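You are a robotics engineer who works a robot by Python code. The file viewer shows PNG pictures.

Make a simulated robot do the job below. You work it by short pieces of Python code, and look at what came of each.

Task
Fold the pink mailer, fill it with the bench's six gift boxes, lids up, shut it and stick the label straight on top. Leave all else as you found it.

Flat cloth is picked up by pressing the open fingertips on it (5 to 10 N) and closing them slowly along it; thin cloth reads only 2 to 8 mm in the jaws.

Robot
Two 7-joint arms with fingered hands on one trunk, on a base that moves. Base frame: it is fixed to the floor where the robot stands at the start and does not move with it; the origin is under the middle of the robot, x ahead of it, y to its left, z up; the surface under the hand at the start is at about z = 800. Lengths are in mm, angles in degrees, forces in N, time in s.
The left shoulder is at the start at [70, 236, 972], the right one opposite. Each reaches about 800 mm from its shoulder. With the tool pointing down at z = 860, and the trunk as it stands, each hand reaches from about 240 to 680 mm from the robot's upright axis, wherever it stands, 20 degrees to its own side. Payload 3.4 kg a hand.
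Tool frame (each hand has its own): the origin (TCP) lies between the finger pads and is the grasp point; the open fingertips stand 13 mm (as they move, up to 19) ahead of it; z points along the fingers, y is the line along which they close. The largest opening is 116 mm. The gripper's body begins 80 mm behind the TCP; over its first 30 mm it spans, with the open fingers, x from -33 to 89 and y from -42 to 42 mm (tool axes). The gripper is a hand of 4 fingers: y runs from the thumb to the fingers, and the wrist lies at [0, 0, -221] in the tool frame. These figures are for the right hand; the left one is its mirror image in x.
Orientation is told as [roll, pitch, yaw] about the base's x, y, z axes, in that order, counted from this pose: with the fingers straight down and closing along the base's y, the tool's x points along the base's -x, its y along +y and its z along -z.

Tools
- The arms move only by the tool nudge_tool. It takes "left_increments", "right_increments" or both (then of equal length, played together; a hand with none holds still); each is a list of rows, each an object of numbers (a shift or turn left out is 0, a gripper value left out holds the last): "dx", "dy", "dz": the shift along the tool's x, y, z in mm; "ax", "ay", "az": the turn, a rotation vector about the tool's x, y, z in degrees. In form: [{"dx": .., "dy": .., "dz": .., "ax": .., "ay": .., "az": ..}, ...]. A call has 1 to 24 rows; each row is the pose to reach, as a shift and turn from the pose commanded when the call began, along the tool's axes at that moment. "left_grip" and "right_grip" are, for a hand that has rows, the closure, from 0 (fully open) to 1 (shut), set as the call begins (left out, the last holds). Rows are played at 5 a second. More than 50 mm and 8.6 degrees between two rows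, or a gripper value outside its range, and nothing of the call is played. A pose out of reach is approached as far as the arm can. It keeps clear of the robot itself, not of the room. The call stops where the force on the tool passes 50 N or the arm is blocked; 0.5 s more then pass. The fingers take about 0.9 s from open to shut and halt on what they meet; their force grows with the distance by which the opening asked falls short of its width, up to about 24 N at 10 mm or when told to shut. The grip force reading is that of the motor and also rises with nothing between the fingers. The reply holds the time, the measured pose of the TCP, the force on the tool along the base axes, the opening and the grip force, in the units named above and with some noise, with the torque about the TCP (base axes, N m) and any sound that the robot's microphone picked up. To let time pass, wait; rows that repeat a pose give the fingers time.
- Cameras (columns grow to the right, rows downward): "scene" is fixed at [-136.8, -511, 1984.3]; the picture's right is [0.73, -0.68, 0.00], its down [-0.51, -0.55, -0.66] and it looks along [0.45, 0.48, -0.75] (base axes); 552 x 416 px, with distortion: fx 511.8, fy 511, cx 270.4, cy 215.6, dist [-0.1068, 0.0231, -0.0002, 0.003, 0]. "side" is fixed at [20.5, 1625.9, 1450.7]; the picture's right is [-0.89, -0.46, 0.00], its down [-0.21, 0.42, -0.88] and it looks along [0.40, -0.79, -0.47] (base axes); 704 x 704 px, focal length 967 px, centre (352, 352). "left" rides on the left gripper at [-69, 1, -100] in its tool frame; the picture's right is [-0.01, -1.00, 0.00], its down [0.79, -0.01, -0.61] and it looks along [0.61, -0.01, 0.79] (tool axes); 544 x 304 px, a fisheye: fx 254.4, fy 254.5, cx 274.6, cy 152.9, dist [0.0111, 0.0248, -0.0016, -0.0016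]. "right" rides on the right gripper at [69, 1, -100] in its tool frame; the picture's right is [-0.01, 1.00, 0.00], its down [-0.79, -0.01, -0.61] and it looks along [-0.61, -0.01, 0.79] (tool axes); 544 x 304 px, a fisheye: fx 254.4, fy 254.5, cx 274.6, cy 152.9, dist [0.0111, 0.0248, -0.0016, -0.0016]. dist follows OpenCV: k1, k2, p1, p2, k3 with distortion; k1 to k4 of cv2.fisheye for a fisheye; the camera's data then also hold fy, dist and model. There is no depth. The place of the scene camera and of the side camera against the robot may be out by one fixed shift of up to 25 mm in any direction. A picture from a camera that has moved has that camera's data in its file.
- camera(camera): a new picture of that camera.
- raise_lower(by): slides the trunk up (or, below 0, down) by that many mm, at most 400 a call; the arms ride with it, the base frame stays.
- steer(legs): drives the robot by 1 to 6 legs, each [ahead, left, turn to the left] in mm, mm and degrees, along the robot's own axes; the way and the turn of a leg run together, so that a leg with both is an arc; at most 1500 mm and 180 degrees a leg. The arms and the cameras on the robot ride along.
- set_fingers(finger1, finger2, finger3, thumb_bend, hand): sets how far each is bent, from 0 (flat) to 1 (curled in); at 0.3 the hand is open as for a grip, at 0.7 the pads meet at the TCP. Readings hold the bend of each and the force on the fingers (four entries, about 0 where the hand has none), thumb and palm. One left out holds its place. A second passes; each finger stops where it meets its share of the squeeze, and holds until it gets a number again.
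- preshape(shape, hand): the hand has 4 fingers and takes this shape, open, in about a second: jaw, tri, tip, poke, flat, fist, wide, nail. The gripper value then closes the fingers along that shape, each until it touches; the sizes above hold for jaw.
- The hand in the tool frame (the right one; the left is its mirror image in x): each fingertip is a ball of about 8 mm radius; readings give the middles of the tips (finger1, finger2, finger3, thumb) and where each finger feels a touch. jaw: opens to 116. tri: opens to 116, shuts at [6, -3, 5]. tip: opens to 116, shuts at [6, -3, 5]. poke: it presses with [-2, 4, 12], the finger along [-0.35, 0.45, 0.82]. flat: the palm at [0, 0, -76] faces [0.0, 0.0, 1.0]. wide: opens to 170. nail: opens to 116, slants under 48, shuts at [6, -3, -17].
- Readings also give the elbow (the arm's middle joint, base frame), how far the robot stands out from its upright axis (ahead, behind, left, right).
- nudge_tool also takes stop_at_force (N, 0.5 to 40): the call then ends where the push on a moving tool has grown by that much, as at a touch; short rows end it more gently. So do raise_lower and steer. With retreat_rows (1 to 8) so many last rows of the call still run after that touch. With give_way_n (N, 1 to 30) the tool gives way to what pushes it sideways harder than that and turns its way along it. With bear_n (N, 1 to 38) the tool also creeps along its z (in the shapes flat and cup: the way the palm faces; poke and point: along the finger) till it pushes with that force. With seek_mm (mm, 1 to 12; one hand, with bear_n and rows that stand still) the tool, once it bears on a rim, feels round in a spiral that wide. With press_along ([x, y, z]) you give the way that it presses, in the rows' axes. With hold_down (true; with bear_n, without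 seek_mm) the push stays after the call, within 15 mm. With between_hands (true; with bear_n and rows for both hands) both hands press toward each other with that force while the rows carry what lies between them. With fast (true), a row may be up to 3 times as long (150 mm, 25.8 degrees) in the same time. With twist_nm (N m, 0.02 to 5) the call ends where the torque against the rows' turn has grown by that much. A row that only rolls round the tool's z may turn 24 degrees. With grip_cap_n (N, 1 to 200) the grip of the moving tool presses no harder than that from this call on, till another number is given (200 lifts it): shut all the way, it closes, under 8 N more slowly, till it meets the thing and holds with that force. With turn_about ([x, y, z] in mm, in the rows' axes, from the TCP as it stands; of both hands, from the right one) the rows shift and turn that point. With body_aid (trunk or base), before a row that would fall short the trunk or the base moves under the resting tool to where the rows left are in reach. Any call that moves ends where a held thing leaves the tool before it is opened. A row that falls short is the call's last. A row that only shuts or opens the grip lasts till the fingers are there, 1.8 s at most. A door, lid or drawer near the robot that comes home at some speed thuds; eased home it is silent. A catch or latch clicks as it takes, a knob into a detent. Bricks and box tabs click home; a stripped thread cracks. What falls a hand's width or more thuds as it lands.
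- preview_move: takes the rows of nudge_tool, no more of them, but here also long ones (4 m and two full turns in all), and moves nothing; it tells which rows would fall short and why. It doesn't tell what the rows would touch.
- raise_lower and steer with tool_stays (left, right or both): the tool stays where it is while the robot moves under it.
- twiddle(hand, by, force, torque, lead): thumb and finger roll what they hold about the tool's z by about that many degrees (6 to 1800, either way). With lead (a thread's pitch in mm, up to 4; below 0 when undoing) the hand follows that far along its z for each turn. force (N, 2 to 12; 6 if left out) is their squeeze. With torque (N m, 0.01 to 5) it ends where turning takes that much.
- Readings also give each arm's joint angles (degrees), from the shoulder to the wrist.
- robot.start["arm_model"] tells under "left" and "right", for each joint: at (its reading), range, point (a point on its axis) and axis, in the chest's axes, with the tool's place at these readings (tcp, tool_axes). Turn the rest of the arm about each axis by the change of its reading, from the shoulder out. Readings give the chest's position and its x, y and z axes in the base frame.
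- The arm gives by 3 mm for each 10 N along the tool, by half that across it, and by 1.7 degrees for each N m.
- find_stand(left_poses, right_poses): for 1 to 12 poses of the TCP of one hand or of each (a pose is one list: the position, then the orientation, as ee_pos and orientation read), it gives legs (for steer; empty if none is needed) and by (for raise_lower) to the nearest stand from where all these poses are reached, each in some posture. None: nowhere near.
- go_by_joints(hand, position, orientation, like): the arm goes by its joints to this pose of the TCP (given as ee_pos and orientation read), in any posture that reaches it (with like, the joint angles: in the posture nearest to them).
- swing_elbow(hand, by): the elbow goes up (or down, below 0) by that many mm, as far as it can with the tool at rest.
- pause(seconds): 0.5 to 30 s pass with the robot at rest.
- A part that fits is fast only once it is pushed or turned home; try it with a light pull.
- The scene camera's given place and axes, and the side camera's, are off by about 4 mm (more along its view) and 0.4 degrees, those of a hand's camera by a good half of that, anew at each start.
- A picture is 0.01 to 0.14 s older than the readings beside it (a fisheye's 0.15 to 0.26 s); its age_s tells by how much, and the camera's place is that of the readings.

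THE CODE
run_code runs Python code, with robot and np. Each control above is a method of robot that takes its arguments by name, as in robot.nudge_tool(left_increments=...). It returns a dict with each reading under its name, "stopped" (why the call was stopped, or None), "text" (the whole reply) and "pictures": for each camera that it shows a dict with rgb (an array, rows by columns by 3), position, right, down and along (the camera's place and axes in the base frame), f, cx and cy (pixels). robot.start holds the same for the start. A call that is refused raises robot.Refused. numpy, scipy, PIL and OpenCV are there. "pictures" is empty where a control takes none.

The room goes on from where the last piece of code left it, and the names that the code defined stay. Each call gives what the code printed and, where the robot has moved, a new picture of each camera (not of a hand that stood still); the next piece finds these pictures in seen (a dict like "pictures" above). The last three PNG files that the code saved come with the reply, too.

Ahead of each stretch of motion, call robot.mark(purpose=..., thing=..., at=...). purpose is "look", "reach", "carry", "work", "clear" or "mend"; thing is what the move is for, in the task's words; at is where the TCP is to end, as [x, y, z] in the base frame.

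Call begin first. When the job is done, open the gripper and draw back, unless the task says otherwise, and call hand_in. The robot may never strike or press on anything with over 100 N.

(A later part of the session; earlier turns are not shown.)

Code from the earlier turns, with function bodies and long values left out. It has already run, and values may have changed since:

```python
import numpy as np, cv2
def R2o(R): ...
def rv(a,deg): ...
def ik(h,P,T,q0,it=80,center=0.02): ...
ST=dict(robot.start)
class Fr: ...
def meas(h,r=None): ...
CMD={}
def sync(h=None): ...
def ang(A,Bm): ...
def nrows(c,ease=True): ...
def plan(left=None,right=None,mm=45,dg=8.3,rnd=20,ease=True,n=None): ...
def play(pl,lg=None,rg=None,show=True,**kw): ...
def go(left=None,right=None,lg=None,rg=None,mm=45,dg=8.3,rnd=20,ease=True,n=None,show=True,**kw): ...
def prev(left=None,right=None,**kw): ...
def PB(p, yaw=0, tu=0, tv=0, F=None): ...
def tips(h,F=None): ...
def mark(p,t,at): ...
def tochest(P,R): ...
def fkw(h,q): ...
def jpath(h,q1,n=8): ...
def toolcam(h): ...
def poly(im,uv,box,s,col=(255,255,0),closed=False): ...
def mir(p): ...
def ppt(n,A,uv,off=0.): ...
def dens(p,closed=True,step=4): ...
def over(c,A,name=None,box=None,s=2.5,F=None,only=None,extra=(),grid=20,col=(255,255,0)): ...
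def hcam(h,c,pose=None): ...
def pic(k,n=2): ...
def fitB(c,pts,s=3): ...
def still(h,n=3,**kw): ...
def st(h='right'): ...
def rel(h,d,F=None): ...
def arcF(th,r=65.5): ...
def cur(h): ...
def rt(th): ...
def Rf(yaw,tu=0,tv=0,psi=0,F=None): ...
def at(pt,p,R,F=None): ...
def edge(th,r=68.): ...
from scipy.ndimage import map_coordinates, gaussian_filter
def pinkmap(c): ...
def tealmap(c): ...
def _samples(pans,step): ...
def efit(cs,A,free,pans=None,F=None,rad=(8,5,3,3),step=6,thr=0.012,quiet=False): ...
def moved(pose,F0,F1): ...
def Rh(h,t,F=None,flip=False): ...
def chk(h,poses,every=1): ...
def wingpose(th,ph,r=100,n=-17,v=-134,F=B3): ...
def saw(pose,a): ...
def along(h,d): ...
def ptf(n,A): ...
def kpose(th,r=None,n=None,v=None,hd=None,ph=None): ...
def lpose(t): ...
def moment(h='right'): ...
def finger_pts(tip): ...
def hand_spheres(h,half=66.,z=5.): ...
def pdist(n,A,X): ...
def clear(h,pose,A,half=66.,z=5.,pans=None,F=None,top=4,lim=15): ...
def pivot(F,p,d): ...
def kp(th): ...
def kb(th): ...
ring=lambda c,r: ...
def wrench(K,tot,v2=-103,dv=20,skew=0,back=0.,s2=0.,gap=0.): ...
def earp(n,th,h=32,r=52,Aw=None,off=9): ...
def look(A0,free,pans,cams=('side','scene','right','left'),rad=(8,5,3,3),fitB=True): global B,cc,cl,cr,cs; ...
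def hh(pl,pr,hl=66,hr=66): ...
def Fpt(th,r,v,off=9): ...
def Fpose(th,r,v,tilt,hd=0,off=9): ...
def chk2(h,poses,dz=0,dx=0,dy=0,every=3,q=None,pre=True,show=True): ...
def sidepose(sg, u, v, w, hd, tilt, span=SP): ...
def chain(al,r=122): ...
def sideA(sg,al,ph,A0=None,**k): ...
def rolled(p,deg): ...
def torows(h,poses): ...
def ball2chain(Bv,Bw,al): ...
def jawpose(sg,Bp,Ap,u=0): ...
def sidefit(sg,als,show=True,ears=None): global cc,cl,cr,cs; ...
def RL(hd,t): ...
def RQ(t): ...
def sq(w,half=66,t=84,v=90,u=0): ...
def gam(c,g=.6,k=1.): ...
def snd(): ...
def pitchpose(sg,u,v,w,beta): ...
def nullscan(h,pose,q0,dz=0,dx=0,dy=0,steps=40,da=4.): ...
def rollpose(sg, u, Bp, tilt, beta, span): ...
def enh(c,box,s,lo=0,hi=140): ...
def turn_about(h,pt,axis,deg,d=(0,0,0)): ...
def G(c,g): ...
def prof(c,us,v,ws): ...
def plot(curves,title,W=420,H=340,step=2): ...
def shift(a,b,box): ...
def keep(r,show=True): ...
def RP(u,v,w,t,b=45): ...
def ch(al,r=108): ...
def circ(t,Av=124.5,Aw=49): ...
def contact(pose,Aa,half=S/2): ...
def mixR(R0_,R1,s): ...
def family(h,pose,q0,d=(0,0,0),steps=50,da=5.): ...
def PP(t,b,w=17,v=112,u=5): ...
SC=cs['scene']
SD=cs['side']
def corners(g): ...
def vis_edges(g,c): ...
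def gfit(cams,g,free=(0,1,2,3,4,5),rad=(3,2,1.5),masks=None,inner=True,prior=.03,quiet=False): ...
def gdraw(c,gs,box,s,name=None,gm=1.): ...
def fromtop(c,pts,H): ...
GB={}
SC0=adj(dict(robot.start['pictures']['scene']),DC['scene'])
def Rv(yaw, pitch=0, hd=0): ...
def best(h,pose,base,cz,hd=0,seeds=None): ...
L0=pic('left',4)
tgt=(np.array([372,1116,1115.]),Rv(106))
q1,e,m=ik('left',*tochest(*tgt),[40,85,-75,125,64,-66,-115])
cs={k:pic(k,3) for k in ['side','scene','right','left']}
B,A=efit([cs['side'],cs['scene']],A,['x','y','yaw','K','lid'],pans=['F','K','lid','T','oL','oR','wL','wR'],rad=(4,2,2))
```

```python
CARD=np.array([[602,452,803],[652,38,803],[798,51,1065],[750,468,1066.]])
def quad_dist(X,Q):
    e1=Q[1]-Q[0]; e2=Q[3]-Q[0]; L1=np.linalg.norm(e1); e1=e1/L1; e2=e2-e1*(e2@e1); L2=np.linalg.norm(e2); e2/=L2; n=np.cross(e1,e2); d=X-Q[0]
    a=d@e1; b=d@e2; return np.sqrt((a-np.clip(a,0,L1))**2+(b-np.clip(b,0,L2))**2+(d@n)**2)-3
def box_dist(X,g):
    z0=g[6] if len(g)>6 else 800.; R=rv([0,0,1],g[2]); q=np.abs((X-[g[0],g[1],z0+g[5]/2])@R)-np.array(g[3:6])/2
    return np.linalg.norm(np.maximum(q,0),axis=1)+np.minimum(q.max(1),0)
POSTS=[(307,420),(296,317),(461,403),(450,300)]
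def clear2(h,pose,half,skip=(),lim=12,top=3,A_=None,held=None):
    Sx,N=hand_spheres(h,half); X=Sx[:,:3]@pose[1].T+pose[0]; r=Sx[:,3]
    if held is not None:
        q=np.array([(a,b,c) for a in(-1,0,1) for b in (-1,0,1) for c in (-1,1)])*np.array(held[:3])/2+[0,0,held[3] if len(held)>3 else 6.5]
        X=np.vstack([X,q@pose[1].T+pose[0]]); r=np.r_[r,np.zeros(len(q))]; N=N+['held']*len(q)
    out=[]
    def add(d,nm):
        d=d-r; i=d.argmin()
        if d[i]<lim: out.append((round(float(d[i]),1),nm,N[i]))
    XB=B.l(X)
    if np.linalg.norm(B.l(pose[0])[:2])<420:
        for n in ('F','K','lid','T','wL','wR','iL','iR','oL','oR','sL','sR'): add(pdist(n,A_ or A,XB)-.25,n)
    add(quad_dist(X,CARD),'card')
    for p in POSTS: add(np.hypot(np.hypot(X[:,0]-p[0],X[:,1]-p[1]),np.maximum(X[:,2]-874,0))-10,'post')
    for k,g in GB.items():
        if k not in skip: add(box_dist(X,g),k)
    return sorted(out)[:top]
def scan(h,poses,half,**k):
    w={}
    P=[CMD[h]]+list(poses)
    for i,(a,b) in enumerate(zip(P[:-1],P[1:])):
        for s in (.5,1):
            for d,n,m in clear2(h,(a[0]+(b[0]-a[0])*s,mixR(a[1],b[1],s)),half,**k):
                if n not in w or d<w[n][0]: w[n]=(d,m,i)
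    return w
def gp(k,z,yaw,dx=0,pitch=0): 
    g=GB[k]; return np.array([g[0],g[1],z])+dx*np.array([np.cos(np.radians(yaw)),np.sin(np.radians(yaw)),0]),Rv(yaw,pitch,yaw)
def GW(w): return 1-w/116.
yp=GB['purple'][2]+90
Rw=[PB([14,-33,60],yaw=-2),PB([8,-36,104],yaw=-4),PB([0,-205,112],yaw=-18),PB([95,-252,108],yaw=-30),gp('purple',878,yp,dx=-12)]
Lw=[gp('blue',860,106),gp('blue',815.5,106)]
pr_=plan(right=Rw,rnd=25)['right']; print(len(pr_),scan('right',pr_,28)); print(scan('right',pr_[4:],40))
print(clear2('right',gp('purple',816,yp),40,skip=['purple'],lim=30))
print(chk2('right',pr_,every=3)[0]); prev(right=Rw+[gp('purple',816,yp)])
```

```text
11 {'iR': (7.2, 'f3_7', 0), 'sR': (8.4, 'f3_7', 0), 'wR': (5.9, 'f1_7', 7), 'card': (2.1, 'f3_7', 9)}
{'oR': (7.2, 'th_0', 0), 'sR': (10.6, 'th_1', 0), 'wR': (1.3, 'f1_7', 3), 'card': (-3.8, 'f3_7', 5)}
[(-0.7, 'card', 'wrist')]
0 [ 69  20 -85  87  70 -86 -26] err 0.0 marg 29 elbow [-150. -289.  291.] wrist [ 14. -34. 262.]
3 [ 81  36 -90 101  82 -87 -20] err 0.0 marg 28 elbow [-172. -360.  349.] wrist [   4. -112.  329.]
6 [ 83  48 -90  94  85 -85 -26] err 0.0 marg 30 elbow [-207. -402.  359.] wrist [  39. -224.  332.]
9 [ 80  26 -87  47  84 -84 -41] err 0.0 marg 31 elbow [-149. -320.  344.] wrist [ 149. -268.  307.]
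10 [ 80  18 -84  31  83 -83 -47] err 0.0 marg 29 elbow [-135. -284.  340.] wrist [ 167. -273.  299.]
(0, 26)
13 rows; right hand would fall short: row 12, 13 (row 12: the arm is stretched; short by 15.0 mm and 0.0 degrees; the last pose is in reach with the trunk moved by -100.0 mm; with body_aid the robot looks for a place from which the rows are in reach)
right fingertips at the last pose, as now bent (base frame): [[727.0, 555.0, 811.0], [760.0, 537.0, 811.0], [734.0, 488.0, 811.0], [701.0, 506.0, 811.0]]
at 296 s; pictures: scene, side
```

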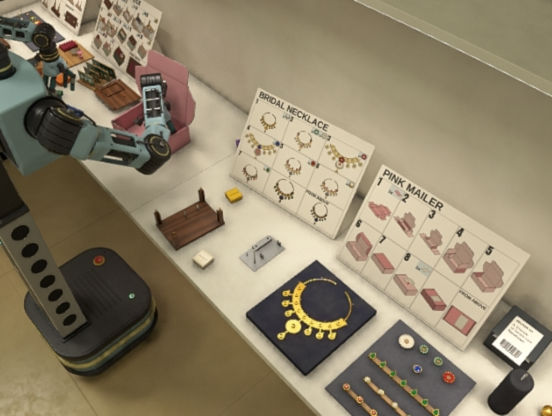

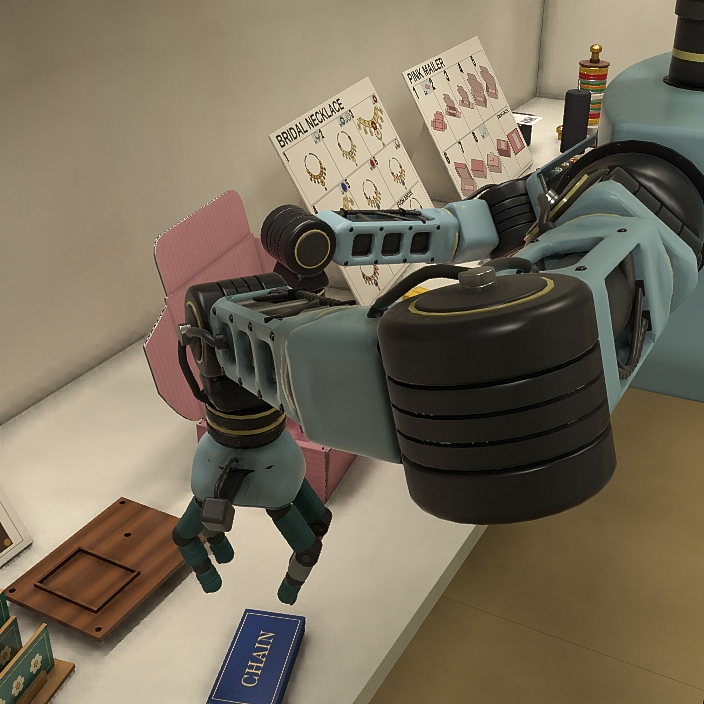

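```python
def PBp(p,yaw,pitch): return B.w(np.array(p,float)),Rv(B.yaw+yaw,pitch,B.yaw+yaw)
Rw=[PB([12,-33,60],yaw=-2),PB([4,-38,104],yaw=-4),PBp([-8,-190,108],-14,3),PBp([30,-228,72],-24,6),PBp([105,-240,58],-32,7),gp('purple',852,yp,dx=-10,pitch=7)]
pr_=plan(right=Rw,rnd=25)['right']; print(len(pr_),scan('right',pr_,28,lim=30))
print(clear2('right',gp('purple',818,yp,pitch=7),40,skip=['purple'],lim=30))
prev(right=Rw+[gp('purple',818,yp,pitch=7)]); print(chk2('right',pr_,every=3)[0])
```

```text
11 {'iR': (7.2, 'f3_7', 0), 'sR': (8.3, 'f3_7', 0), 'oR': (13.7, 'f3_7', 0), 'wR': (11.5, 'f2_7', 6), 'card': (18.3, 'f3_7', 9), 'purple': (18.3, 'th_0', 10)}
[(17.0, 'card', 'wrist')]
12 rows; every row is in reach
right fingertips at the last pose, as now bent (base frame): [[728.0, 555.0, 810.0], [761.0, 537.0, 815.0], [734.0, 488.0, 815.0], [702.0, 505.0, 811.0]]
0 [ 69  20 -86  88  70 -87 -26] err 0.0 marg 28 elbow [-151. -290.  291.] wrist [ 13. -34. 263.]
3 [ 81  38 -90 105  80 -86 -19] err 0.0 marg 29 elbow [-178. -368.  349.] wrist [  -8. -116.  327.]
6 [ 78  50 -90  99  75 -80 -20] err 0.0 marg 35 elbow [-218. -409.  342.] wrist [  14. -217.  294.]
9 [ 76  30 -85  56  75 -77 -33] err 0.0 marg 38 elbow [-160. -333.  324.] wrist [ 128. -249.  273.]
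10 [ 75  24 -83  45  74 -77 -38] err 0.0 marg 38 elbow [-149. -311.  323.] wrist [ 147. -258.  272.]
(0, 26)
at 296 s; pictures: scene, side
```

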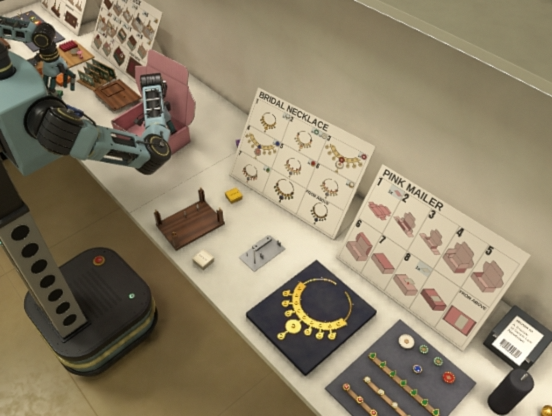

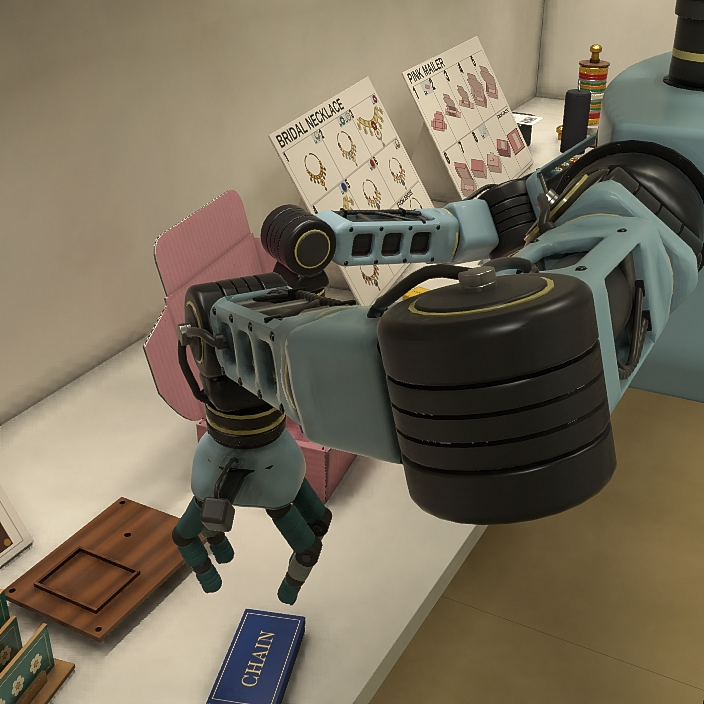

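```python
pl=plan(left=Lw,right=Rw,rnd=25,n=12)
mark('reach','blue gift box',Lw[-1][0])
r=play(pl,lg=GW(73))
print(ST['left_finger forces'],ST['right_finger forces'])
cl=pic('left',2); gdraw(cl,GB.values(),(0,0,544,304),2.2,'a.png',.8)
cr=pic('right',3); gdraw(cr,GB.values(),(120,0,420,200),4,'b.png',.8)
```

```text
t=299.3 stop=None
  l pos [369.4, 1121.2, 813.3] ori [0.0, -0.1, 106.1] F [0.5, -0.3, -0.7] w 73.2 gf 0.1
  r pos [723.6, 528.0, 848.3] ori [0.2, -6.9, -28.3] F [-0.3, 0.7, -0.2] w 40.3 gf 0.1
[0.1, 0.0, 0.0, 0.0, 0.0, 0.0] [0.1, 0.0, 0.0, 0.0, 0.1, 0.1]
at 299 s; pictures: scene, right, left, side, a.png, b.png
```

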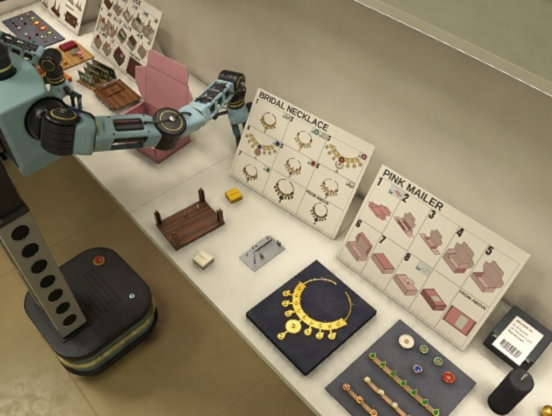

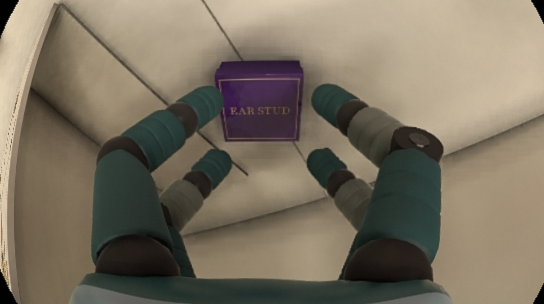

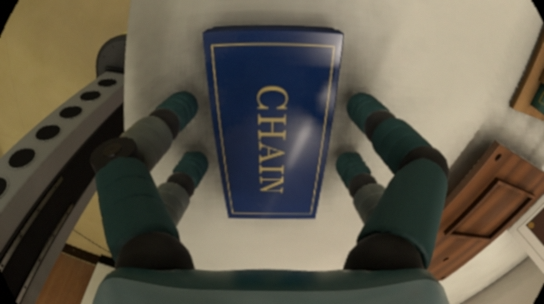

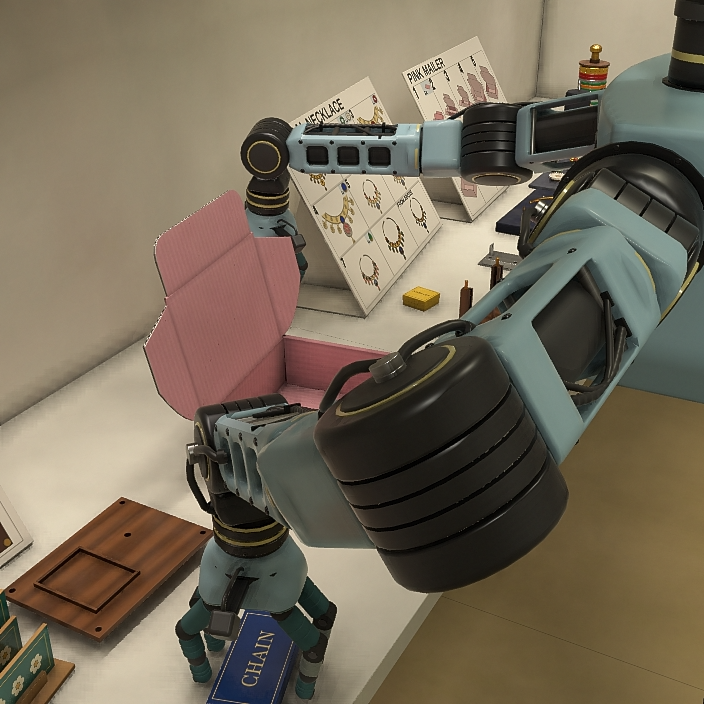

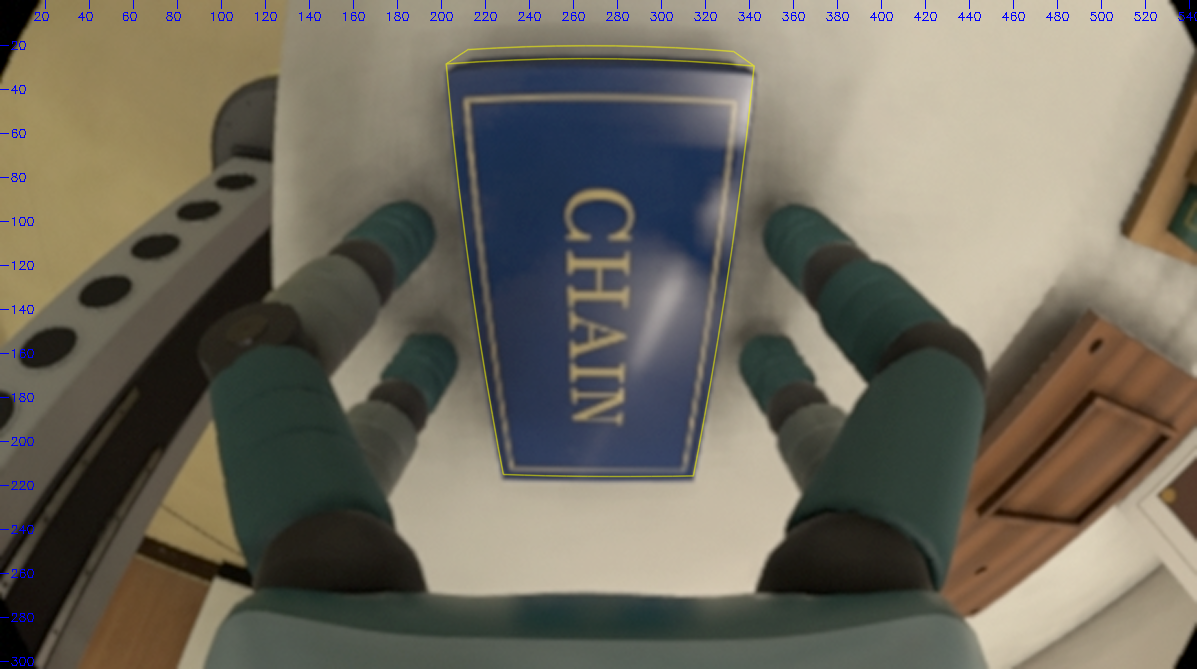

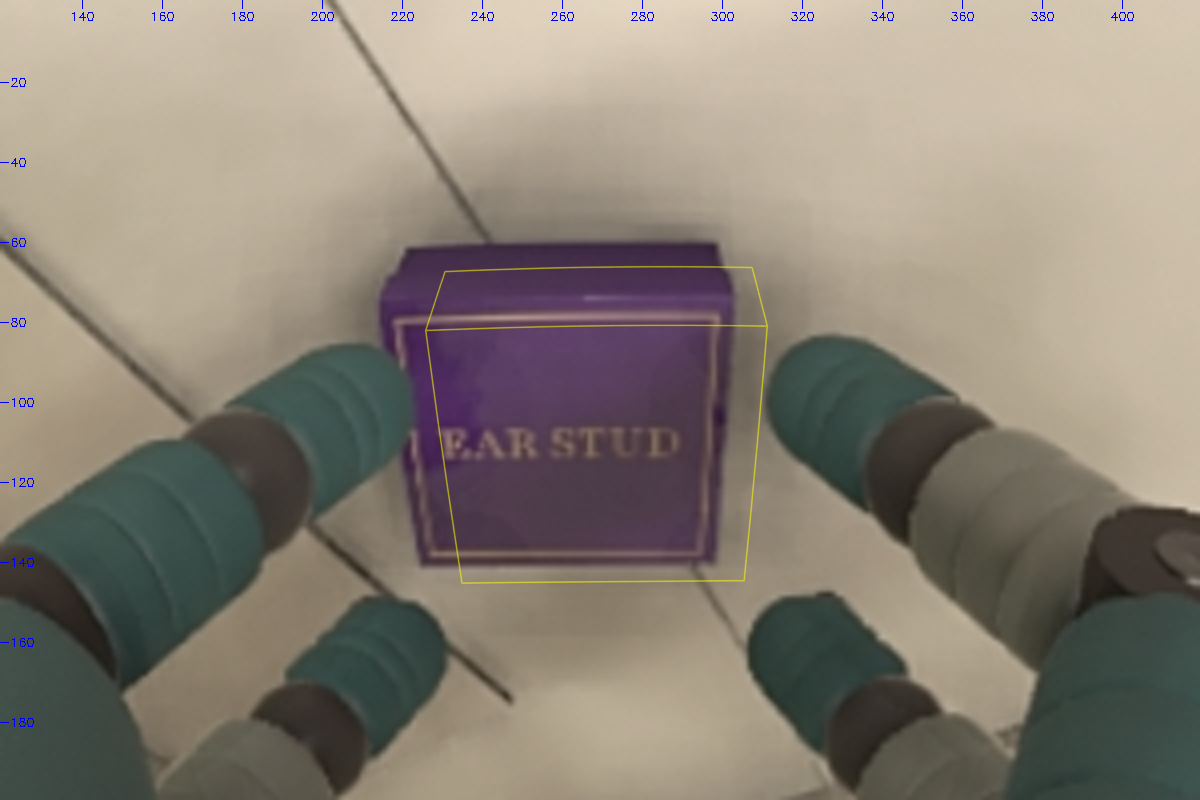

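```python
sync()
cr=pic('right',3); cl=pic('left',3)
GB['purple']=gfit([cr],GB['purple'],free=(0,1,2,3,4),rad=(6,3,2),masks=[tealmap(cr)],inner=False)
GB['blue']=gfit([cl],GB['blue'],free=(0,1,2,3,4),rad=(4,2),masks=[tealmap(cl)],inner=False)
gdraw(cr,GB.values(),(120,0,420,200),4,'b.png',.8)
def grip(h,cap=10,g=1.0):
    r=play({h:[CMD[h]]},show=False,grip_cap_n=cap,**{'lg' if h=='left' else 'rg':g})
    print('  grip',h,'w',ST[h+'_gripper_width'],ST[h+'_finger forces'],ST[h+'_fingertips'],'F',ST[h+'_force']); return r
def inhand(h,g):
    P,R=meas(h); c=R.T@(np.array([g[0],g[1],(g[6] if len(g)>6 else 800)+g[5]/2])-P); return c,R.T@rv([0,0,1],g[2])
def placepose(ih,u,v,w0,H,yawB,dz=0):
    # pose of the hand that puts the held box's centre at (u,v), its underside at w0+dz, its long axis at yawB
    c,Rb=ih; R=B.R@rv([0,0,1],yawB)@Rb.T; return B.w(np.array([u,v,w0+H/2+dz]))-R@c,R
mark('reach','blue gift box',meas('left')[0])
grip('left')
ihL=inhand('left',GB['blue']); ihL[0][1]=np.mean(np.array(ST['left_fingertips'])[:,1]); print(ihL[0].round(1))
PLb=lambda dz:placepose(ihL,2,36.5,2.5,GB['blue'][5],0,dz)
print(B.l(PLb(0)[0]).round(1),R2o(PLb(0)[1]).round(1))
P,R=CMD['left']; Rt=PLb(0)[1]
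Lw=[(P+[0,0,45],R),(B.w(np.array([-70,290,104.])),mixR(R,Rt,.35)),(B.w(np.array([-12,120,106.])),mixR(R,Rt,.9)),PLb(88),PLb(18)]
pl=plan(left=Lw,rnd=20)['left']; print(len(pl),scan('left',pl,34.5,held=(111,55,18,4.5),skip=['blue'],lim=20)); prev(left=Lw)
```

```text
gfit [ 724.4  521.8 -118.8   47.2   46.6   19.2] n 53 med 0.12
gfit [ 369.4 1121.7  -73.6  111.2   55.    17.7] n 14 med 0.08
  grip left w 49.9 [8.8, 8.5, 8.4, 0.0, 8.9, 0.1] [[-18.8, 33.8, 3.9], [18.3, 33.9, 3.4], [19.4, -33.9, 4.2], [-19.3, -31.6, 3.7]] F [0.4, 0.2, 0.0]
[0.9 0.5 6.2]
[ 1.2 37.1 17.6] [ 0.000e+00 -1.000e-01 -1.736e+02]
14 {'lid': (19.1, 'held', 11), 'K': (17.3, 'held', 12), 'F': (18.5, 'held', 12), 'iL': (2.3, 'th_7', 13), 'sL': (2.3, 'th_7', 13), 'oL': (8.7, 'th_7', 13)}
14 rows; every row is in reach
left fingertips at the last pose, as now bent (base frame): [[501.0, 780.0, 835.0], [539.0, 784.0, 835.0], [532.0, 851.0, 835.0], [494.0, 846.0, 835.0]]
at 302 s; pictures: scene, left, side, b.png
```

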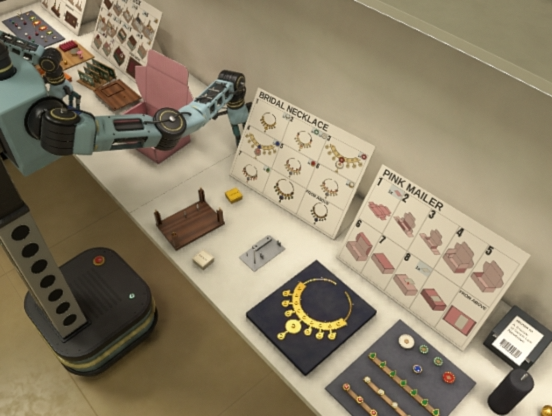

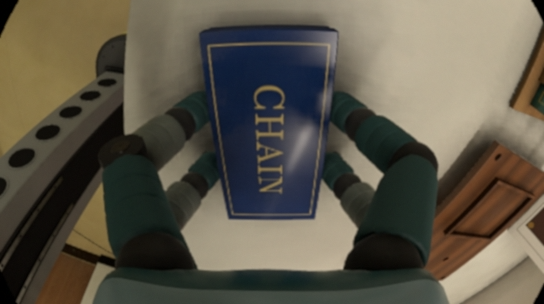

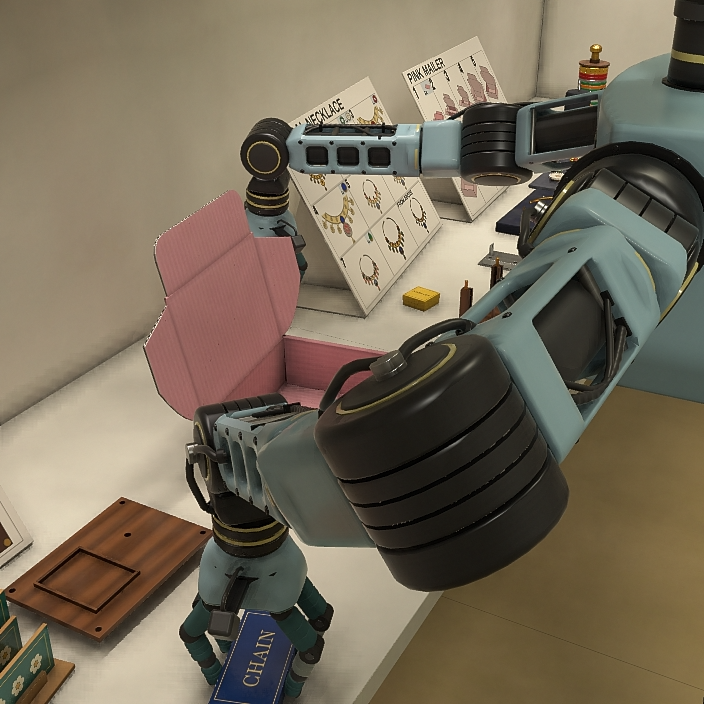

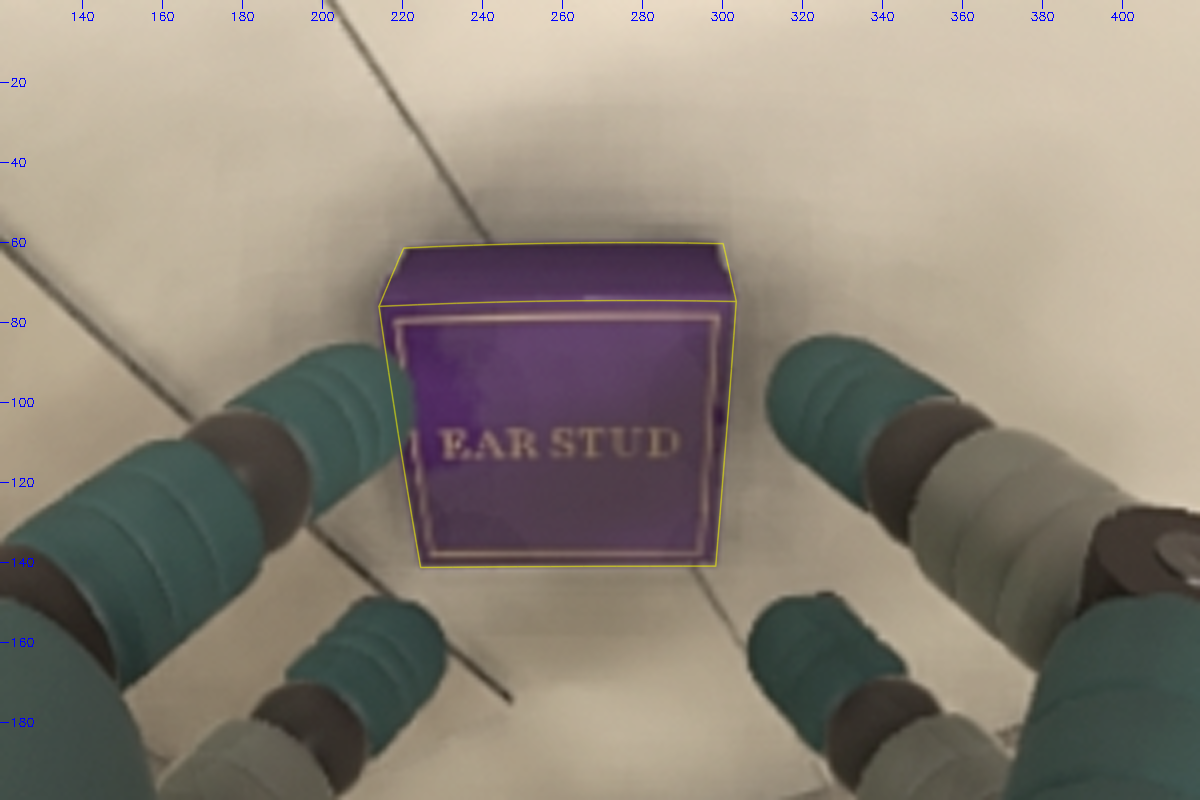

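```python
Lw=[(P+[0,0,45],R),(B.w(np.array([-70,290,104.])),mixR(R,Rt,.35)),(B.w(np.array([-12,120,106.])),mixR(R,Rt,.9)),PLb(88),PLb(34)]
mark('carry','blue gift box',PLb(0)[0])
r=go(left=Lw,rnd=20); st('left'); sync('left')
cl=pic('left',3); over(cl,A,'a.png',None,2.2,only=['base','K','iL','iR','F'])
```

```text
t=305.0 stop=None
  l pos [517.3, 812.7, 856.7] ori [0.0, -0.2, -173.8] F [0.2, 0.8, -0.6] w 50.1 gf 9.9
  r pos [725.4, 526.5, 849.5] ori [0.3, -6.9, -28.3] F [0.1, -0.7, 1.0] w 40.3 gf 0.0
   left tcp [ 0.9 34.3 56.7] cmd [ 1.2 37.1 51.6] F [ 0.3  0.8 -0.6] ff [8.8, 8.4, 8.4, 0.0, 8.9, 0.0] 
   tips [[-18.3, 0.7, 52.9], [18.8, 0.2, 53.2], [20.6, 68.0, 52.4], [-18.1, 66.1, 53.1]]
at 305 s; pictures: scene, left, side, a.png
```

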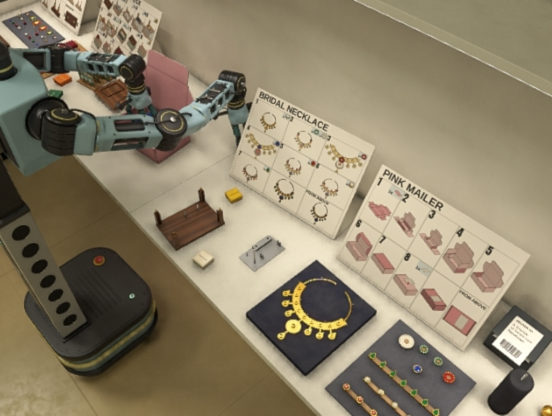

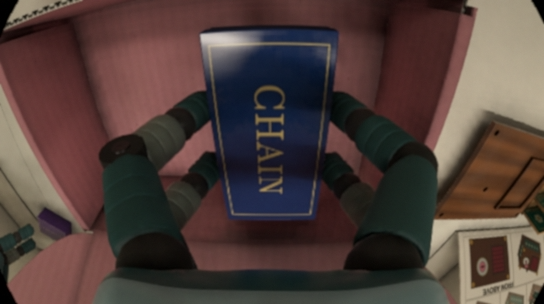

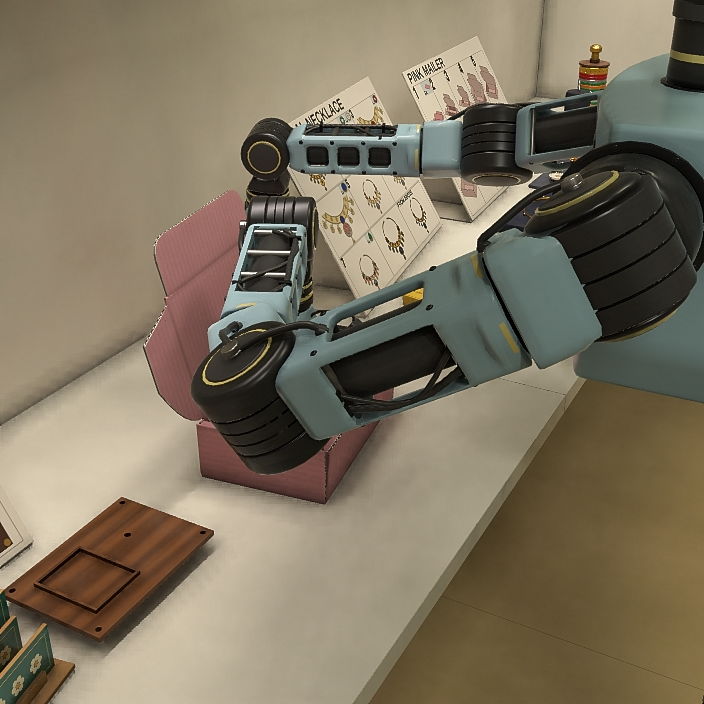

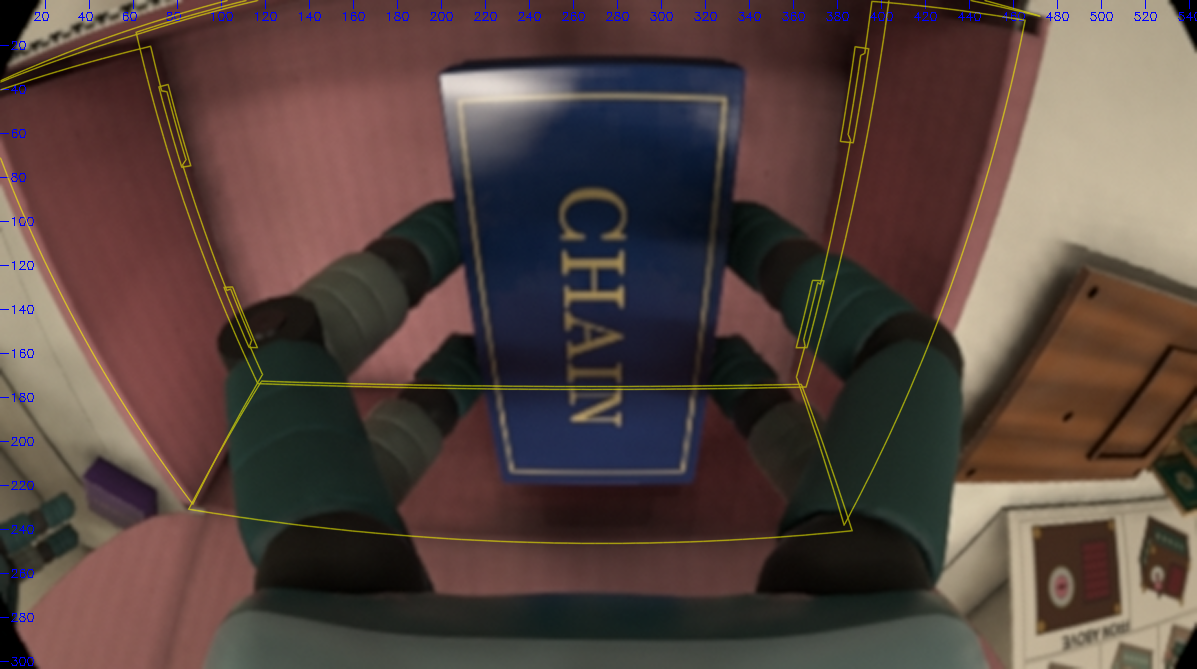

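```python
def setdown(h,pose,wopen,n=3):
    r=go(**{h:[pose]},n=n,show=False); print('  down',B.l(meas(h)[0]).round(1),'F',ST[h+'_force'],r['stopped'])
    r=play({h:[CMD[h]]},show=False,**{'lg' if h=='left' else 'rg':GW(wopen)}); print('  open',ST[h+'_gripper_width'],ST[h+'_finger forces'],ST[h+'_force']); sync(h)
setdown('left',PLb(0.5),64)
cl=pic('left',3)
c=B.w(np.array([2,36.5,0.])); GB['blue']=gfit([cl],[c[0],c[1],B.yaw,111.2,55,17.7,802.5],free=(0,1,2),rad=(5,3,2),masks=[tealmap(cl)],inner=False); print(B.l(np.r_[GB['blue'][:2],800]).round(1))
gdraw(cl,GB.values(),(0,0,544,304),2.2,'a.png',.8)
yg=GB['green'][2]+180
P,R=CMD['left']; Gp=gp('green',862,yg,dx=8)
Lw=[(P+[0,0,50],R),(B.w(np.array([-5,50,104.])),R),(B.w(np.array([-50,250,104.])),mixR(R,Gp[1],.5)),gp('green',895,yg,dx=15),Gp]
pl=plan(left=Lw,rnd=25)['left']; print(len(pl),scan('left',pl,40,lim=20))
mark('reach','green gift box',gp('green',815,yg)[0])
r=play({'left':pl}); sync('left')
cl=pic('left',3); GB['green']=gfit([cl],GB['green'],free=(0,1,2,3,4),rad=(5,3,2),masks=[tealmap(cl)],inner=False)
gdraw(cl,GB.values(),(0,0,544,304),2.2,'b.png',.8)
```

```text
down [ 1.6 37.7 15.8] F [-0.1, 0.0, 1.4] None
  open 63.8 [0.0, 0.0, 0.1, 0.0, 0.1, 0.0] [-0.4, 0.5, -0.3]
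gfit [518.5 815.4   7.3 111.2  55.   17.7 802.5] n 20 med 0.04
[ 2.4 36.9  0. ]
14 {'iL': (-1.5, 'th_7', 0), 'sL': (-0.4, 'th_7', 0), 'blue': (3.2, 'f1_0', 0), 'oL': (6.3, 'th_7', 0)}
t=311.3 stop=None
  l pos [362.6, 1255.8, 863.0] ori [0.1, 0.0, -145.1] F [0.9, 0.2, -0.1] w 63.8 gf 0.0
  r pos [724.5, 527.9, 850.4] ori [0.2, -7.0, -28.3] F [0.1, -0.3, -0.8] w 40.3 gf 0.0
gfit [ 373.2 1259.1   37.    72.4   53.5   17.7] n 12 med 0.06
at 311 s; pictures: scene, left, side, a.png, b.png
```

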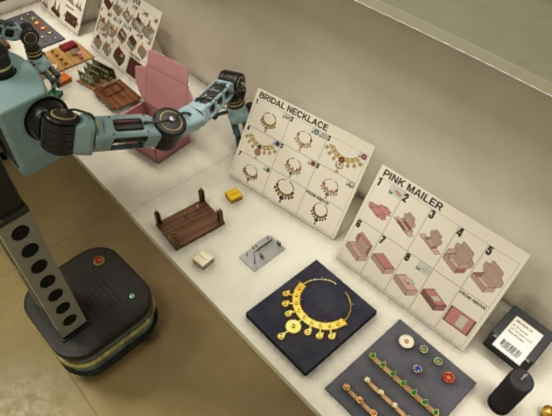

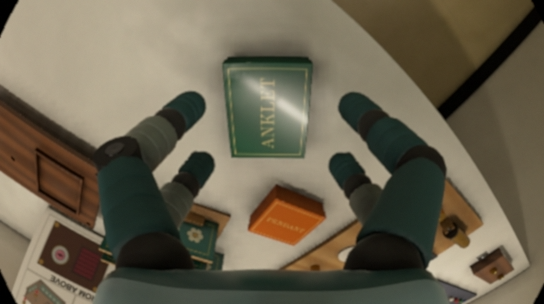

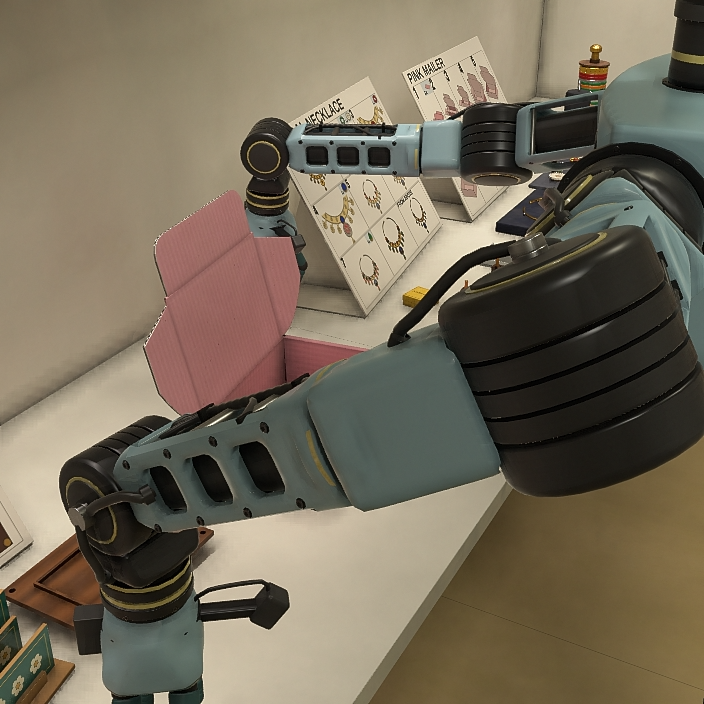

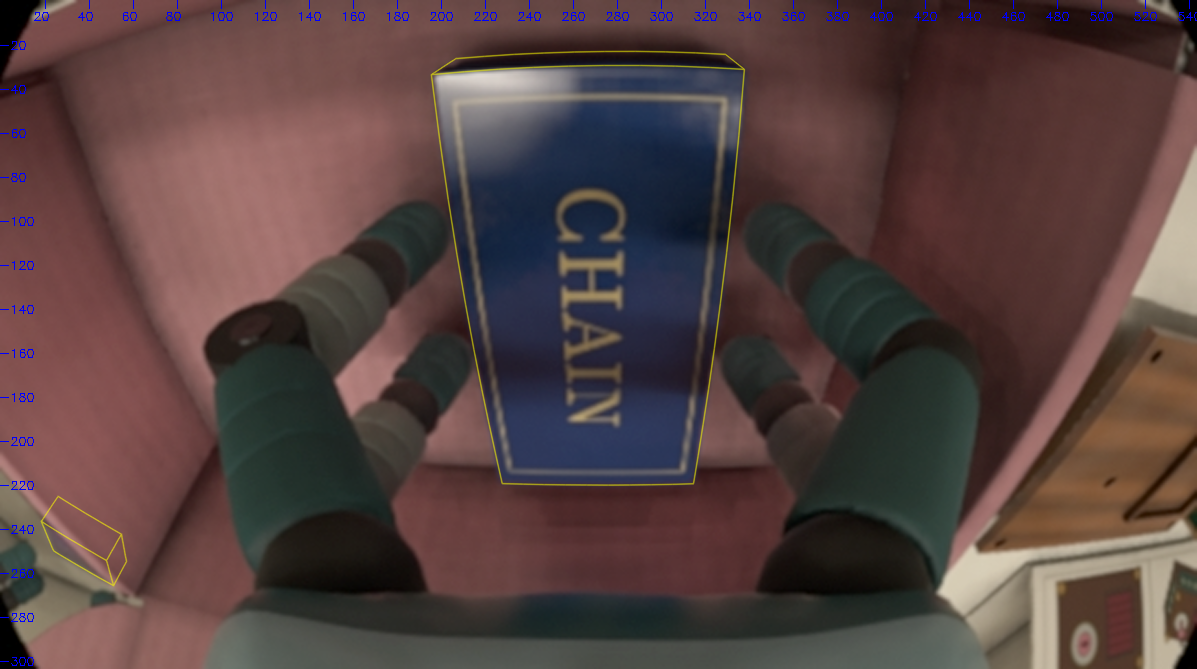

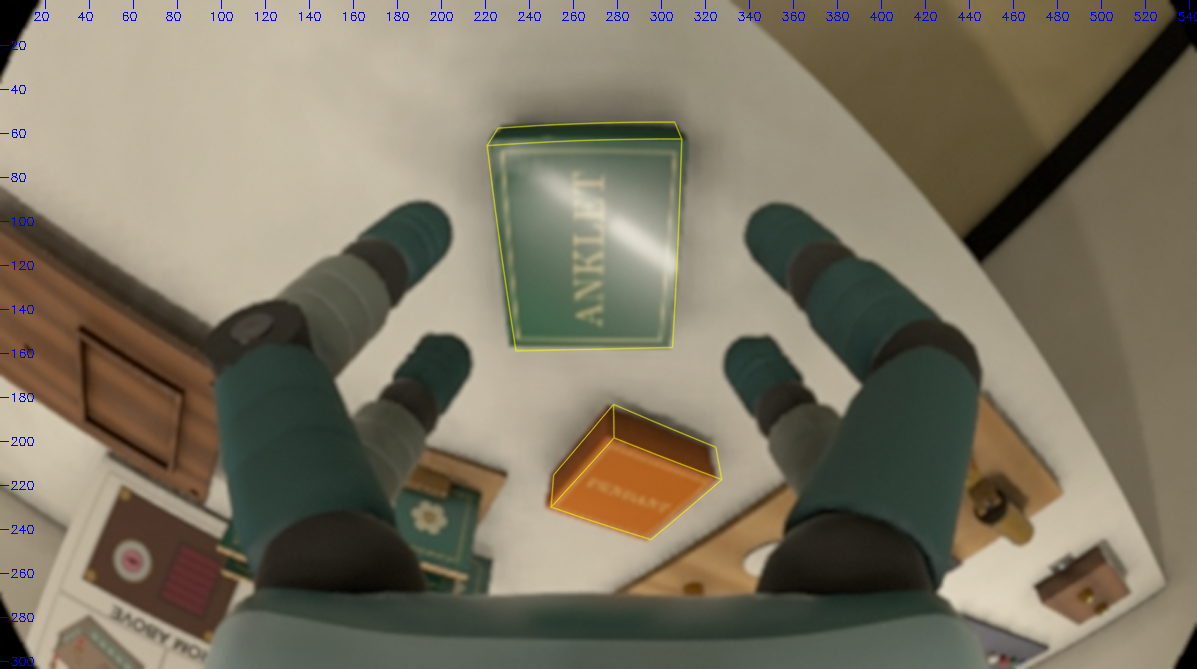

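```python
GB['green'][:5]=[372.7,1259.2,36.4,73,55]
yg=GB['green'][2]+180
go(left=[gp('green',814.5,yg,dx=8)],lg=GW(72),n=3,show=False); print(meas('left')[0],ST['left_force'])
grip('left'); sync('left')
ihL=inhand('left',GB['green']); ihL[0][1]=np.mean(np.array(ST['left_fingertips'])[:,1]); print(ihL[0].round(1))
PLg=lambda dz:placepose(ihL,31,-38.5,2.5,GB['green'][5],0,dz)
P,R=CMD['left']; Rt=PLg(0)[1]; print(B.l(PLg(0)[0]).round(1),R2o(Rt).round(1))
Lw=[(P+[0,0,50],R),(B.w(np.array([-60,330,104.])),mixR(R,Rt,.4)),(B.w(np.array([-5,90,108.])),Rt),(PLg(90)[0]-B.R@[8,0,0],Rt),PLg(40)]
pl=plan(left=Lw,rnd=20)['left']; print(len(pl),scan('left',pl,33.5,held=(90,55,18,5.5),skip=['green'],lim=20), clear2('left',PLg(0),33.5,skip=['green']))
if ST['left_gripper_width']>45:
    mark('carry','green gift box',PLg(0)[0])
    r=play({'left':pl}); st('left'); sync('left')
    cl=pic('left',3); over(cl,A,'a.png',None,2.2,only=['base','K','iL','iR','F'],extra=[B.l(dens(corners(GB['blue'])[:4]))])
```

```text
[ 365.5 1255.   815.2] [-0.6, 0.0, 1.0]
  grip left w 50.1 [7.3, 7.3, 6.6, 0.1, 8.0, 0.0] [[-18.8, 34.4, 5.3], [19.2, 34.3, 4.0], [19.3, -31.6, 3.6], [-19.0, -33.1, 4.4]] F [0.0, 0.0, -0.4]
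[8.2 1.  6.4]
[ 22.8 -37.5  17.7] [  -0.2    0.2 -173.2]
16 {'lid': (8.4, 'held', 15), 'K': (6.2, 'held', 15), 'iR': (14.0, 'f1_5', 15)} [(-0.7, 'blue', 'th_2'), (2.1, 'iR', 'f1_7'), (7.2, 'lid', 'bbox')]
t=318.1 stop=None
  l pos [547.0, 743.0, 858.4] ori [-0.2, 0.2, -173.5] F [0.0, -0.1, 0.3] w 49.9 gf 10.2
  r pos [726.5, 527.3, 849.8] ori [0.3, -6.9, -28.3] F [0.5, -0.2, -0.1] w 40.3 gf 0.2
   left tcp [ 22.2 -38.4  58.4] cmd [ 22.8 -37.5  57.7] F [-0.  -0.1  0.3] ff [9.4, 8.4, 8.4, 0.0, 9.5, 0.0] 
   tips [[3.2, -71.7, 54.7], [41.2, -72.8, 54.3], [41.6, -6.9, 55.0], [3.6, -5.8, 54.3]]
at 318 s; pictures: scene, left, side, a.png
```

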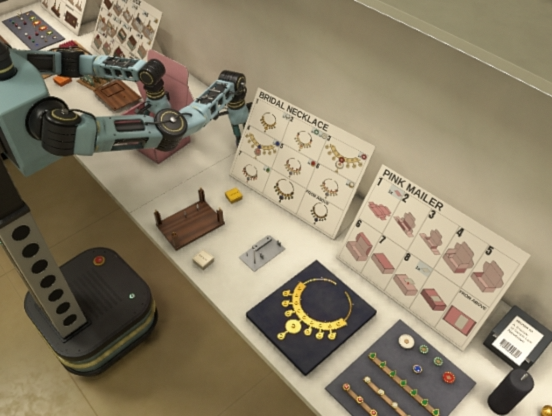

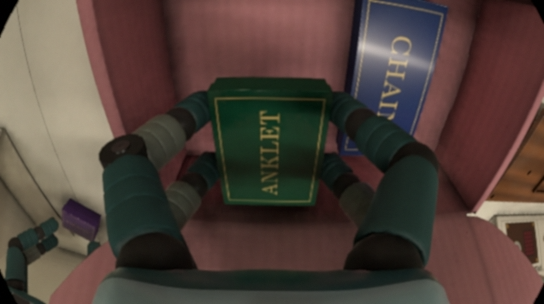

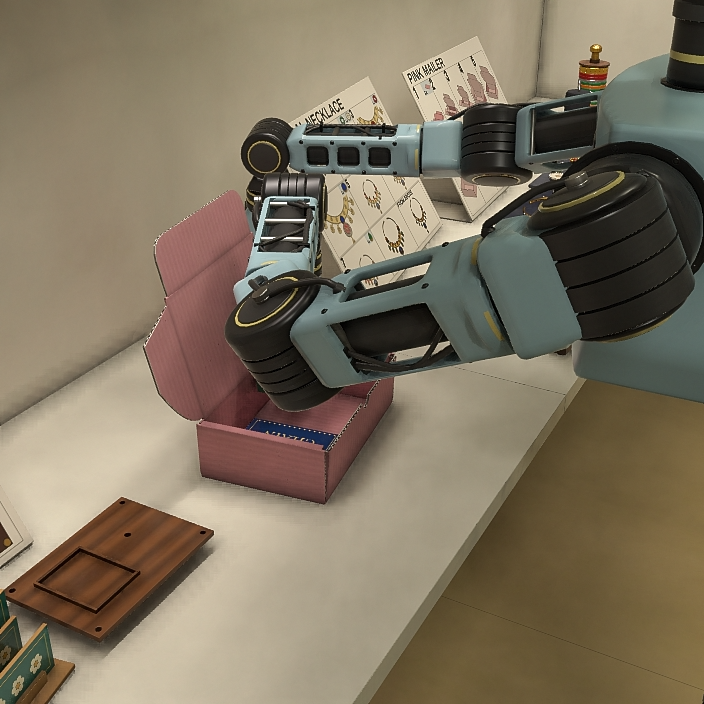

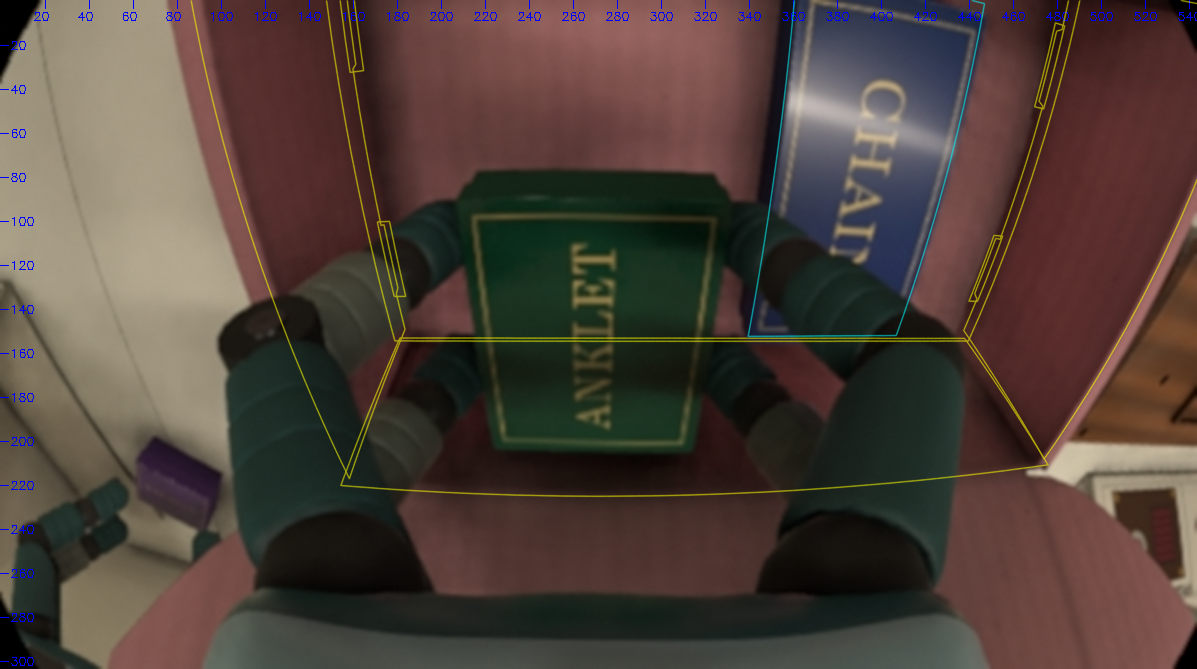

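```python
PLg=lambda dz:placepose(ihL,31,-41,2.5,GB['green'][5],0,dz)
setdown('left',PLg(0.5),61)
cl=pic('left',3)
def tm(c):  # fingers only (keeps dark green)
    im=c['rgb'].astype(np.float32); return gaussian_filter(((im[...,2]>im[...,0]*1.25)&(im[...,2]>.8*im[...,1])&(im[...,2]<1.15*im[...,1])).astype(np.float32),1.)
c=B.w(np.array([31,-41,0.])); GB['green']=gfit([cl],[c[0],c[1],B.yaw,73,55,17.7,802.5],free=(0,1,2),rad=(4,3,2),masks=[tm(cl)],inner=False); print(B.l(np.r_[GB['green'][:2],800]).round(1))
gdraw(cl,GB.values(),(0,0,544,304),2.2,'a.png',.8)
yo=GB['orange'][2]+180
P,R=CMD['left']; Gp=gp('orange',866,yo,dx=10)
Lw=[(P+B.R@[-2,0,50],R),(B.w(np.array([5,-20,104.])),R),(B.w(np.array([-30,300,108.])),mixR(R,Gp[1],.5)),gp('orange',905,yo,dx=30),Gp]
pl=plan(left=Lw,rnd=25)['left']; print(len(pl),scan('left',pl,38,lim=20))
mark('reach','orange gift box',gp('orange',815,yo)[0])
r=play({'left':pl}); sync('left')
cl=pic('left',3); GB['orange']=gfit([cl],GB['orange'],free=(0,1,2,3,4),rad=(5,3,2),masks=[tealmap(cl)],inner=False)
gdraw(cl,GB.values(),(0,0,544,304),2.2,'b.png',.8)
```

```text
down [ 24.7 -38.5  18.7] F [0.3, 0.0, -0.7] None
  open 59.9 [0.1, 0.1, 0.0, 0.0, 0.1, 0.0] [0.5, 0.8, -0.3]
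gfit [554.7 742.1  10.4  73.   55.   17.7 802.5] n 32 med 0.29
[ 29.7 -40.2   0. ]
17 {'iR': (-0.8, 'f1_7', 0), 'sR': (-0.6, 'f1_7', 0), 'green': (0.9, 'f1_0', 0), 'oR': (8.4, 'f1_7', 0)}
t=325.2 stop=None
  l pos [446.9, 1342.4, 863.8] ori [0.1, 0.0, -175.5] F [-0.3, -0.1, -0.4] w 60.5 gf 0.1
  r pos [725.0, 528.2, 850.1] ori [0.2, -7.0, -28.3] F [0.0, -0.6, 0.2] w 40.3 gf 0.1
gfit [ 460.8 1338.9    4.9   55.    55.6   18.7] n 61 med 0.07
at 325 s; pictures: scene, left, side, a.png, b.png
```

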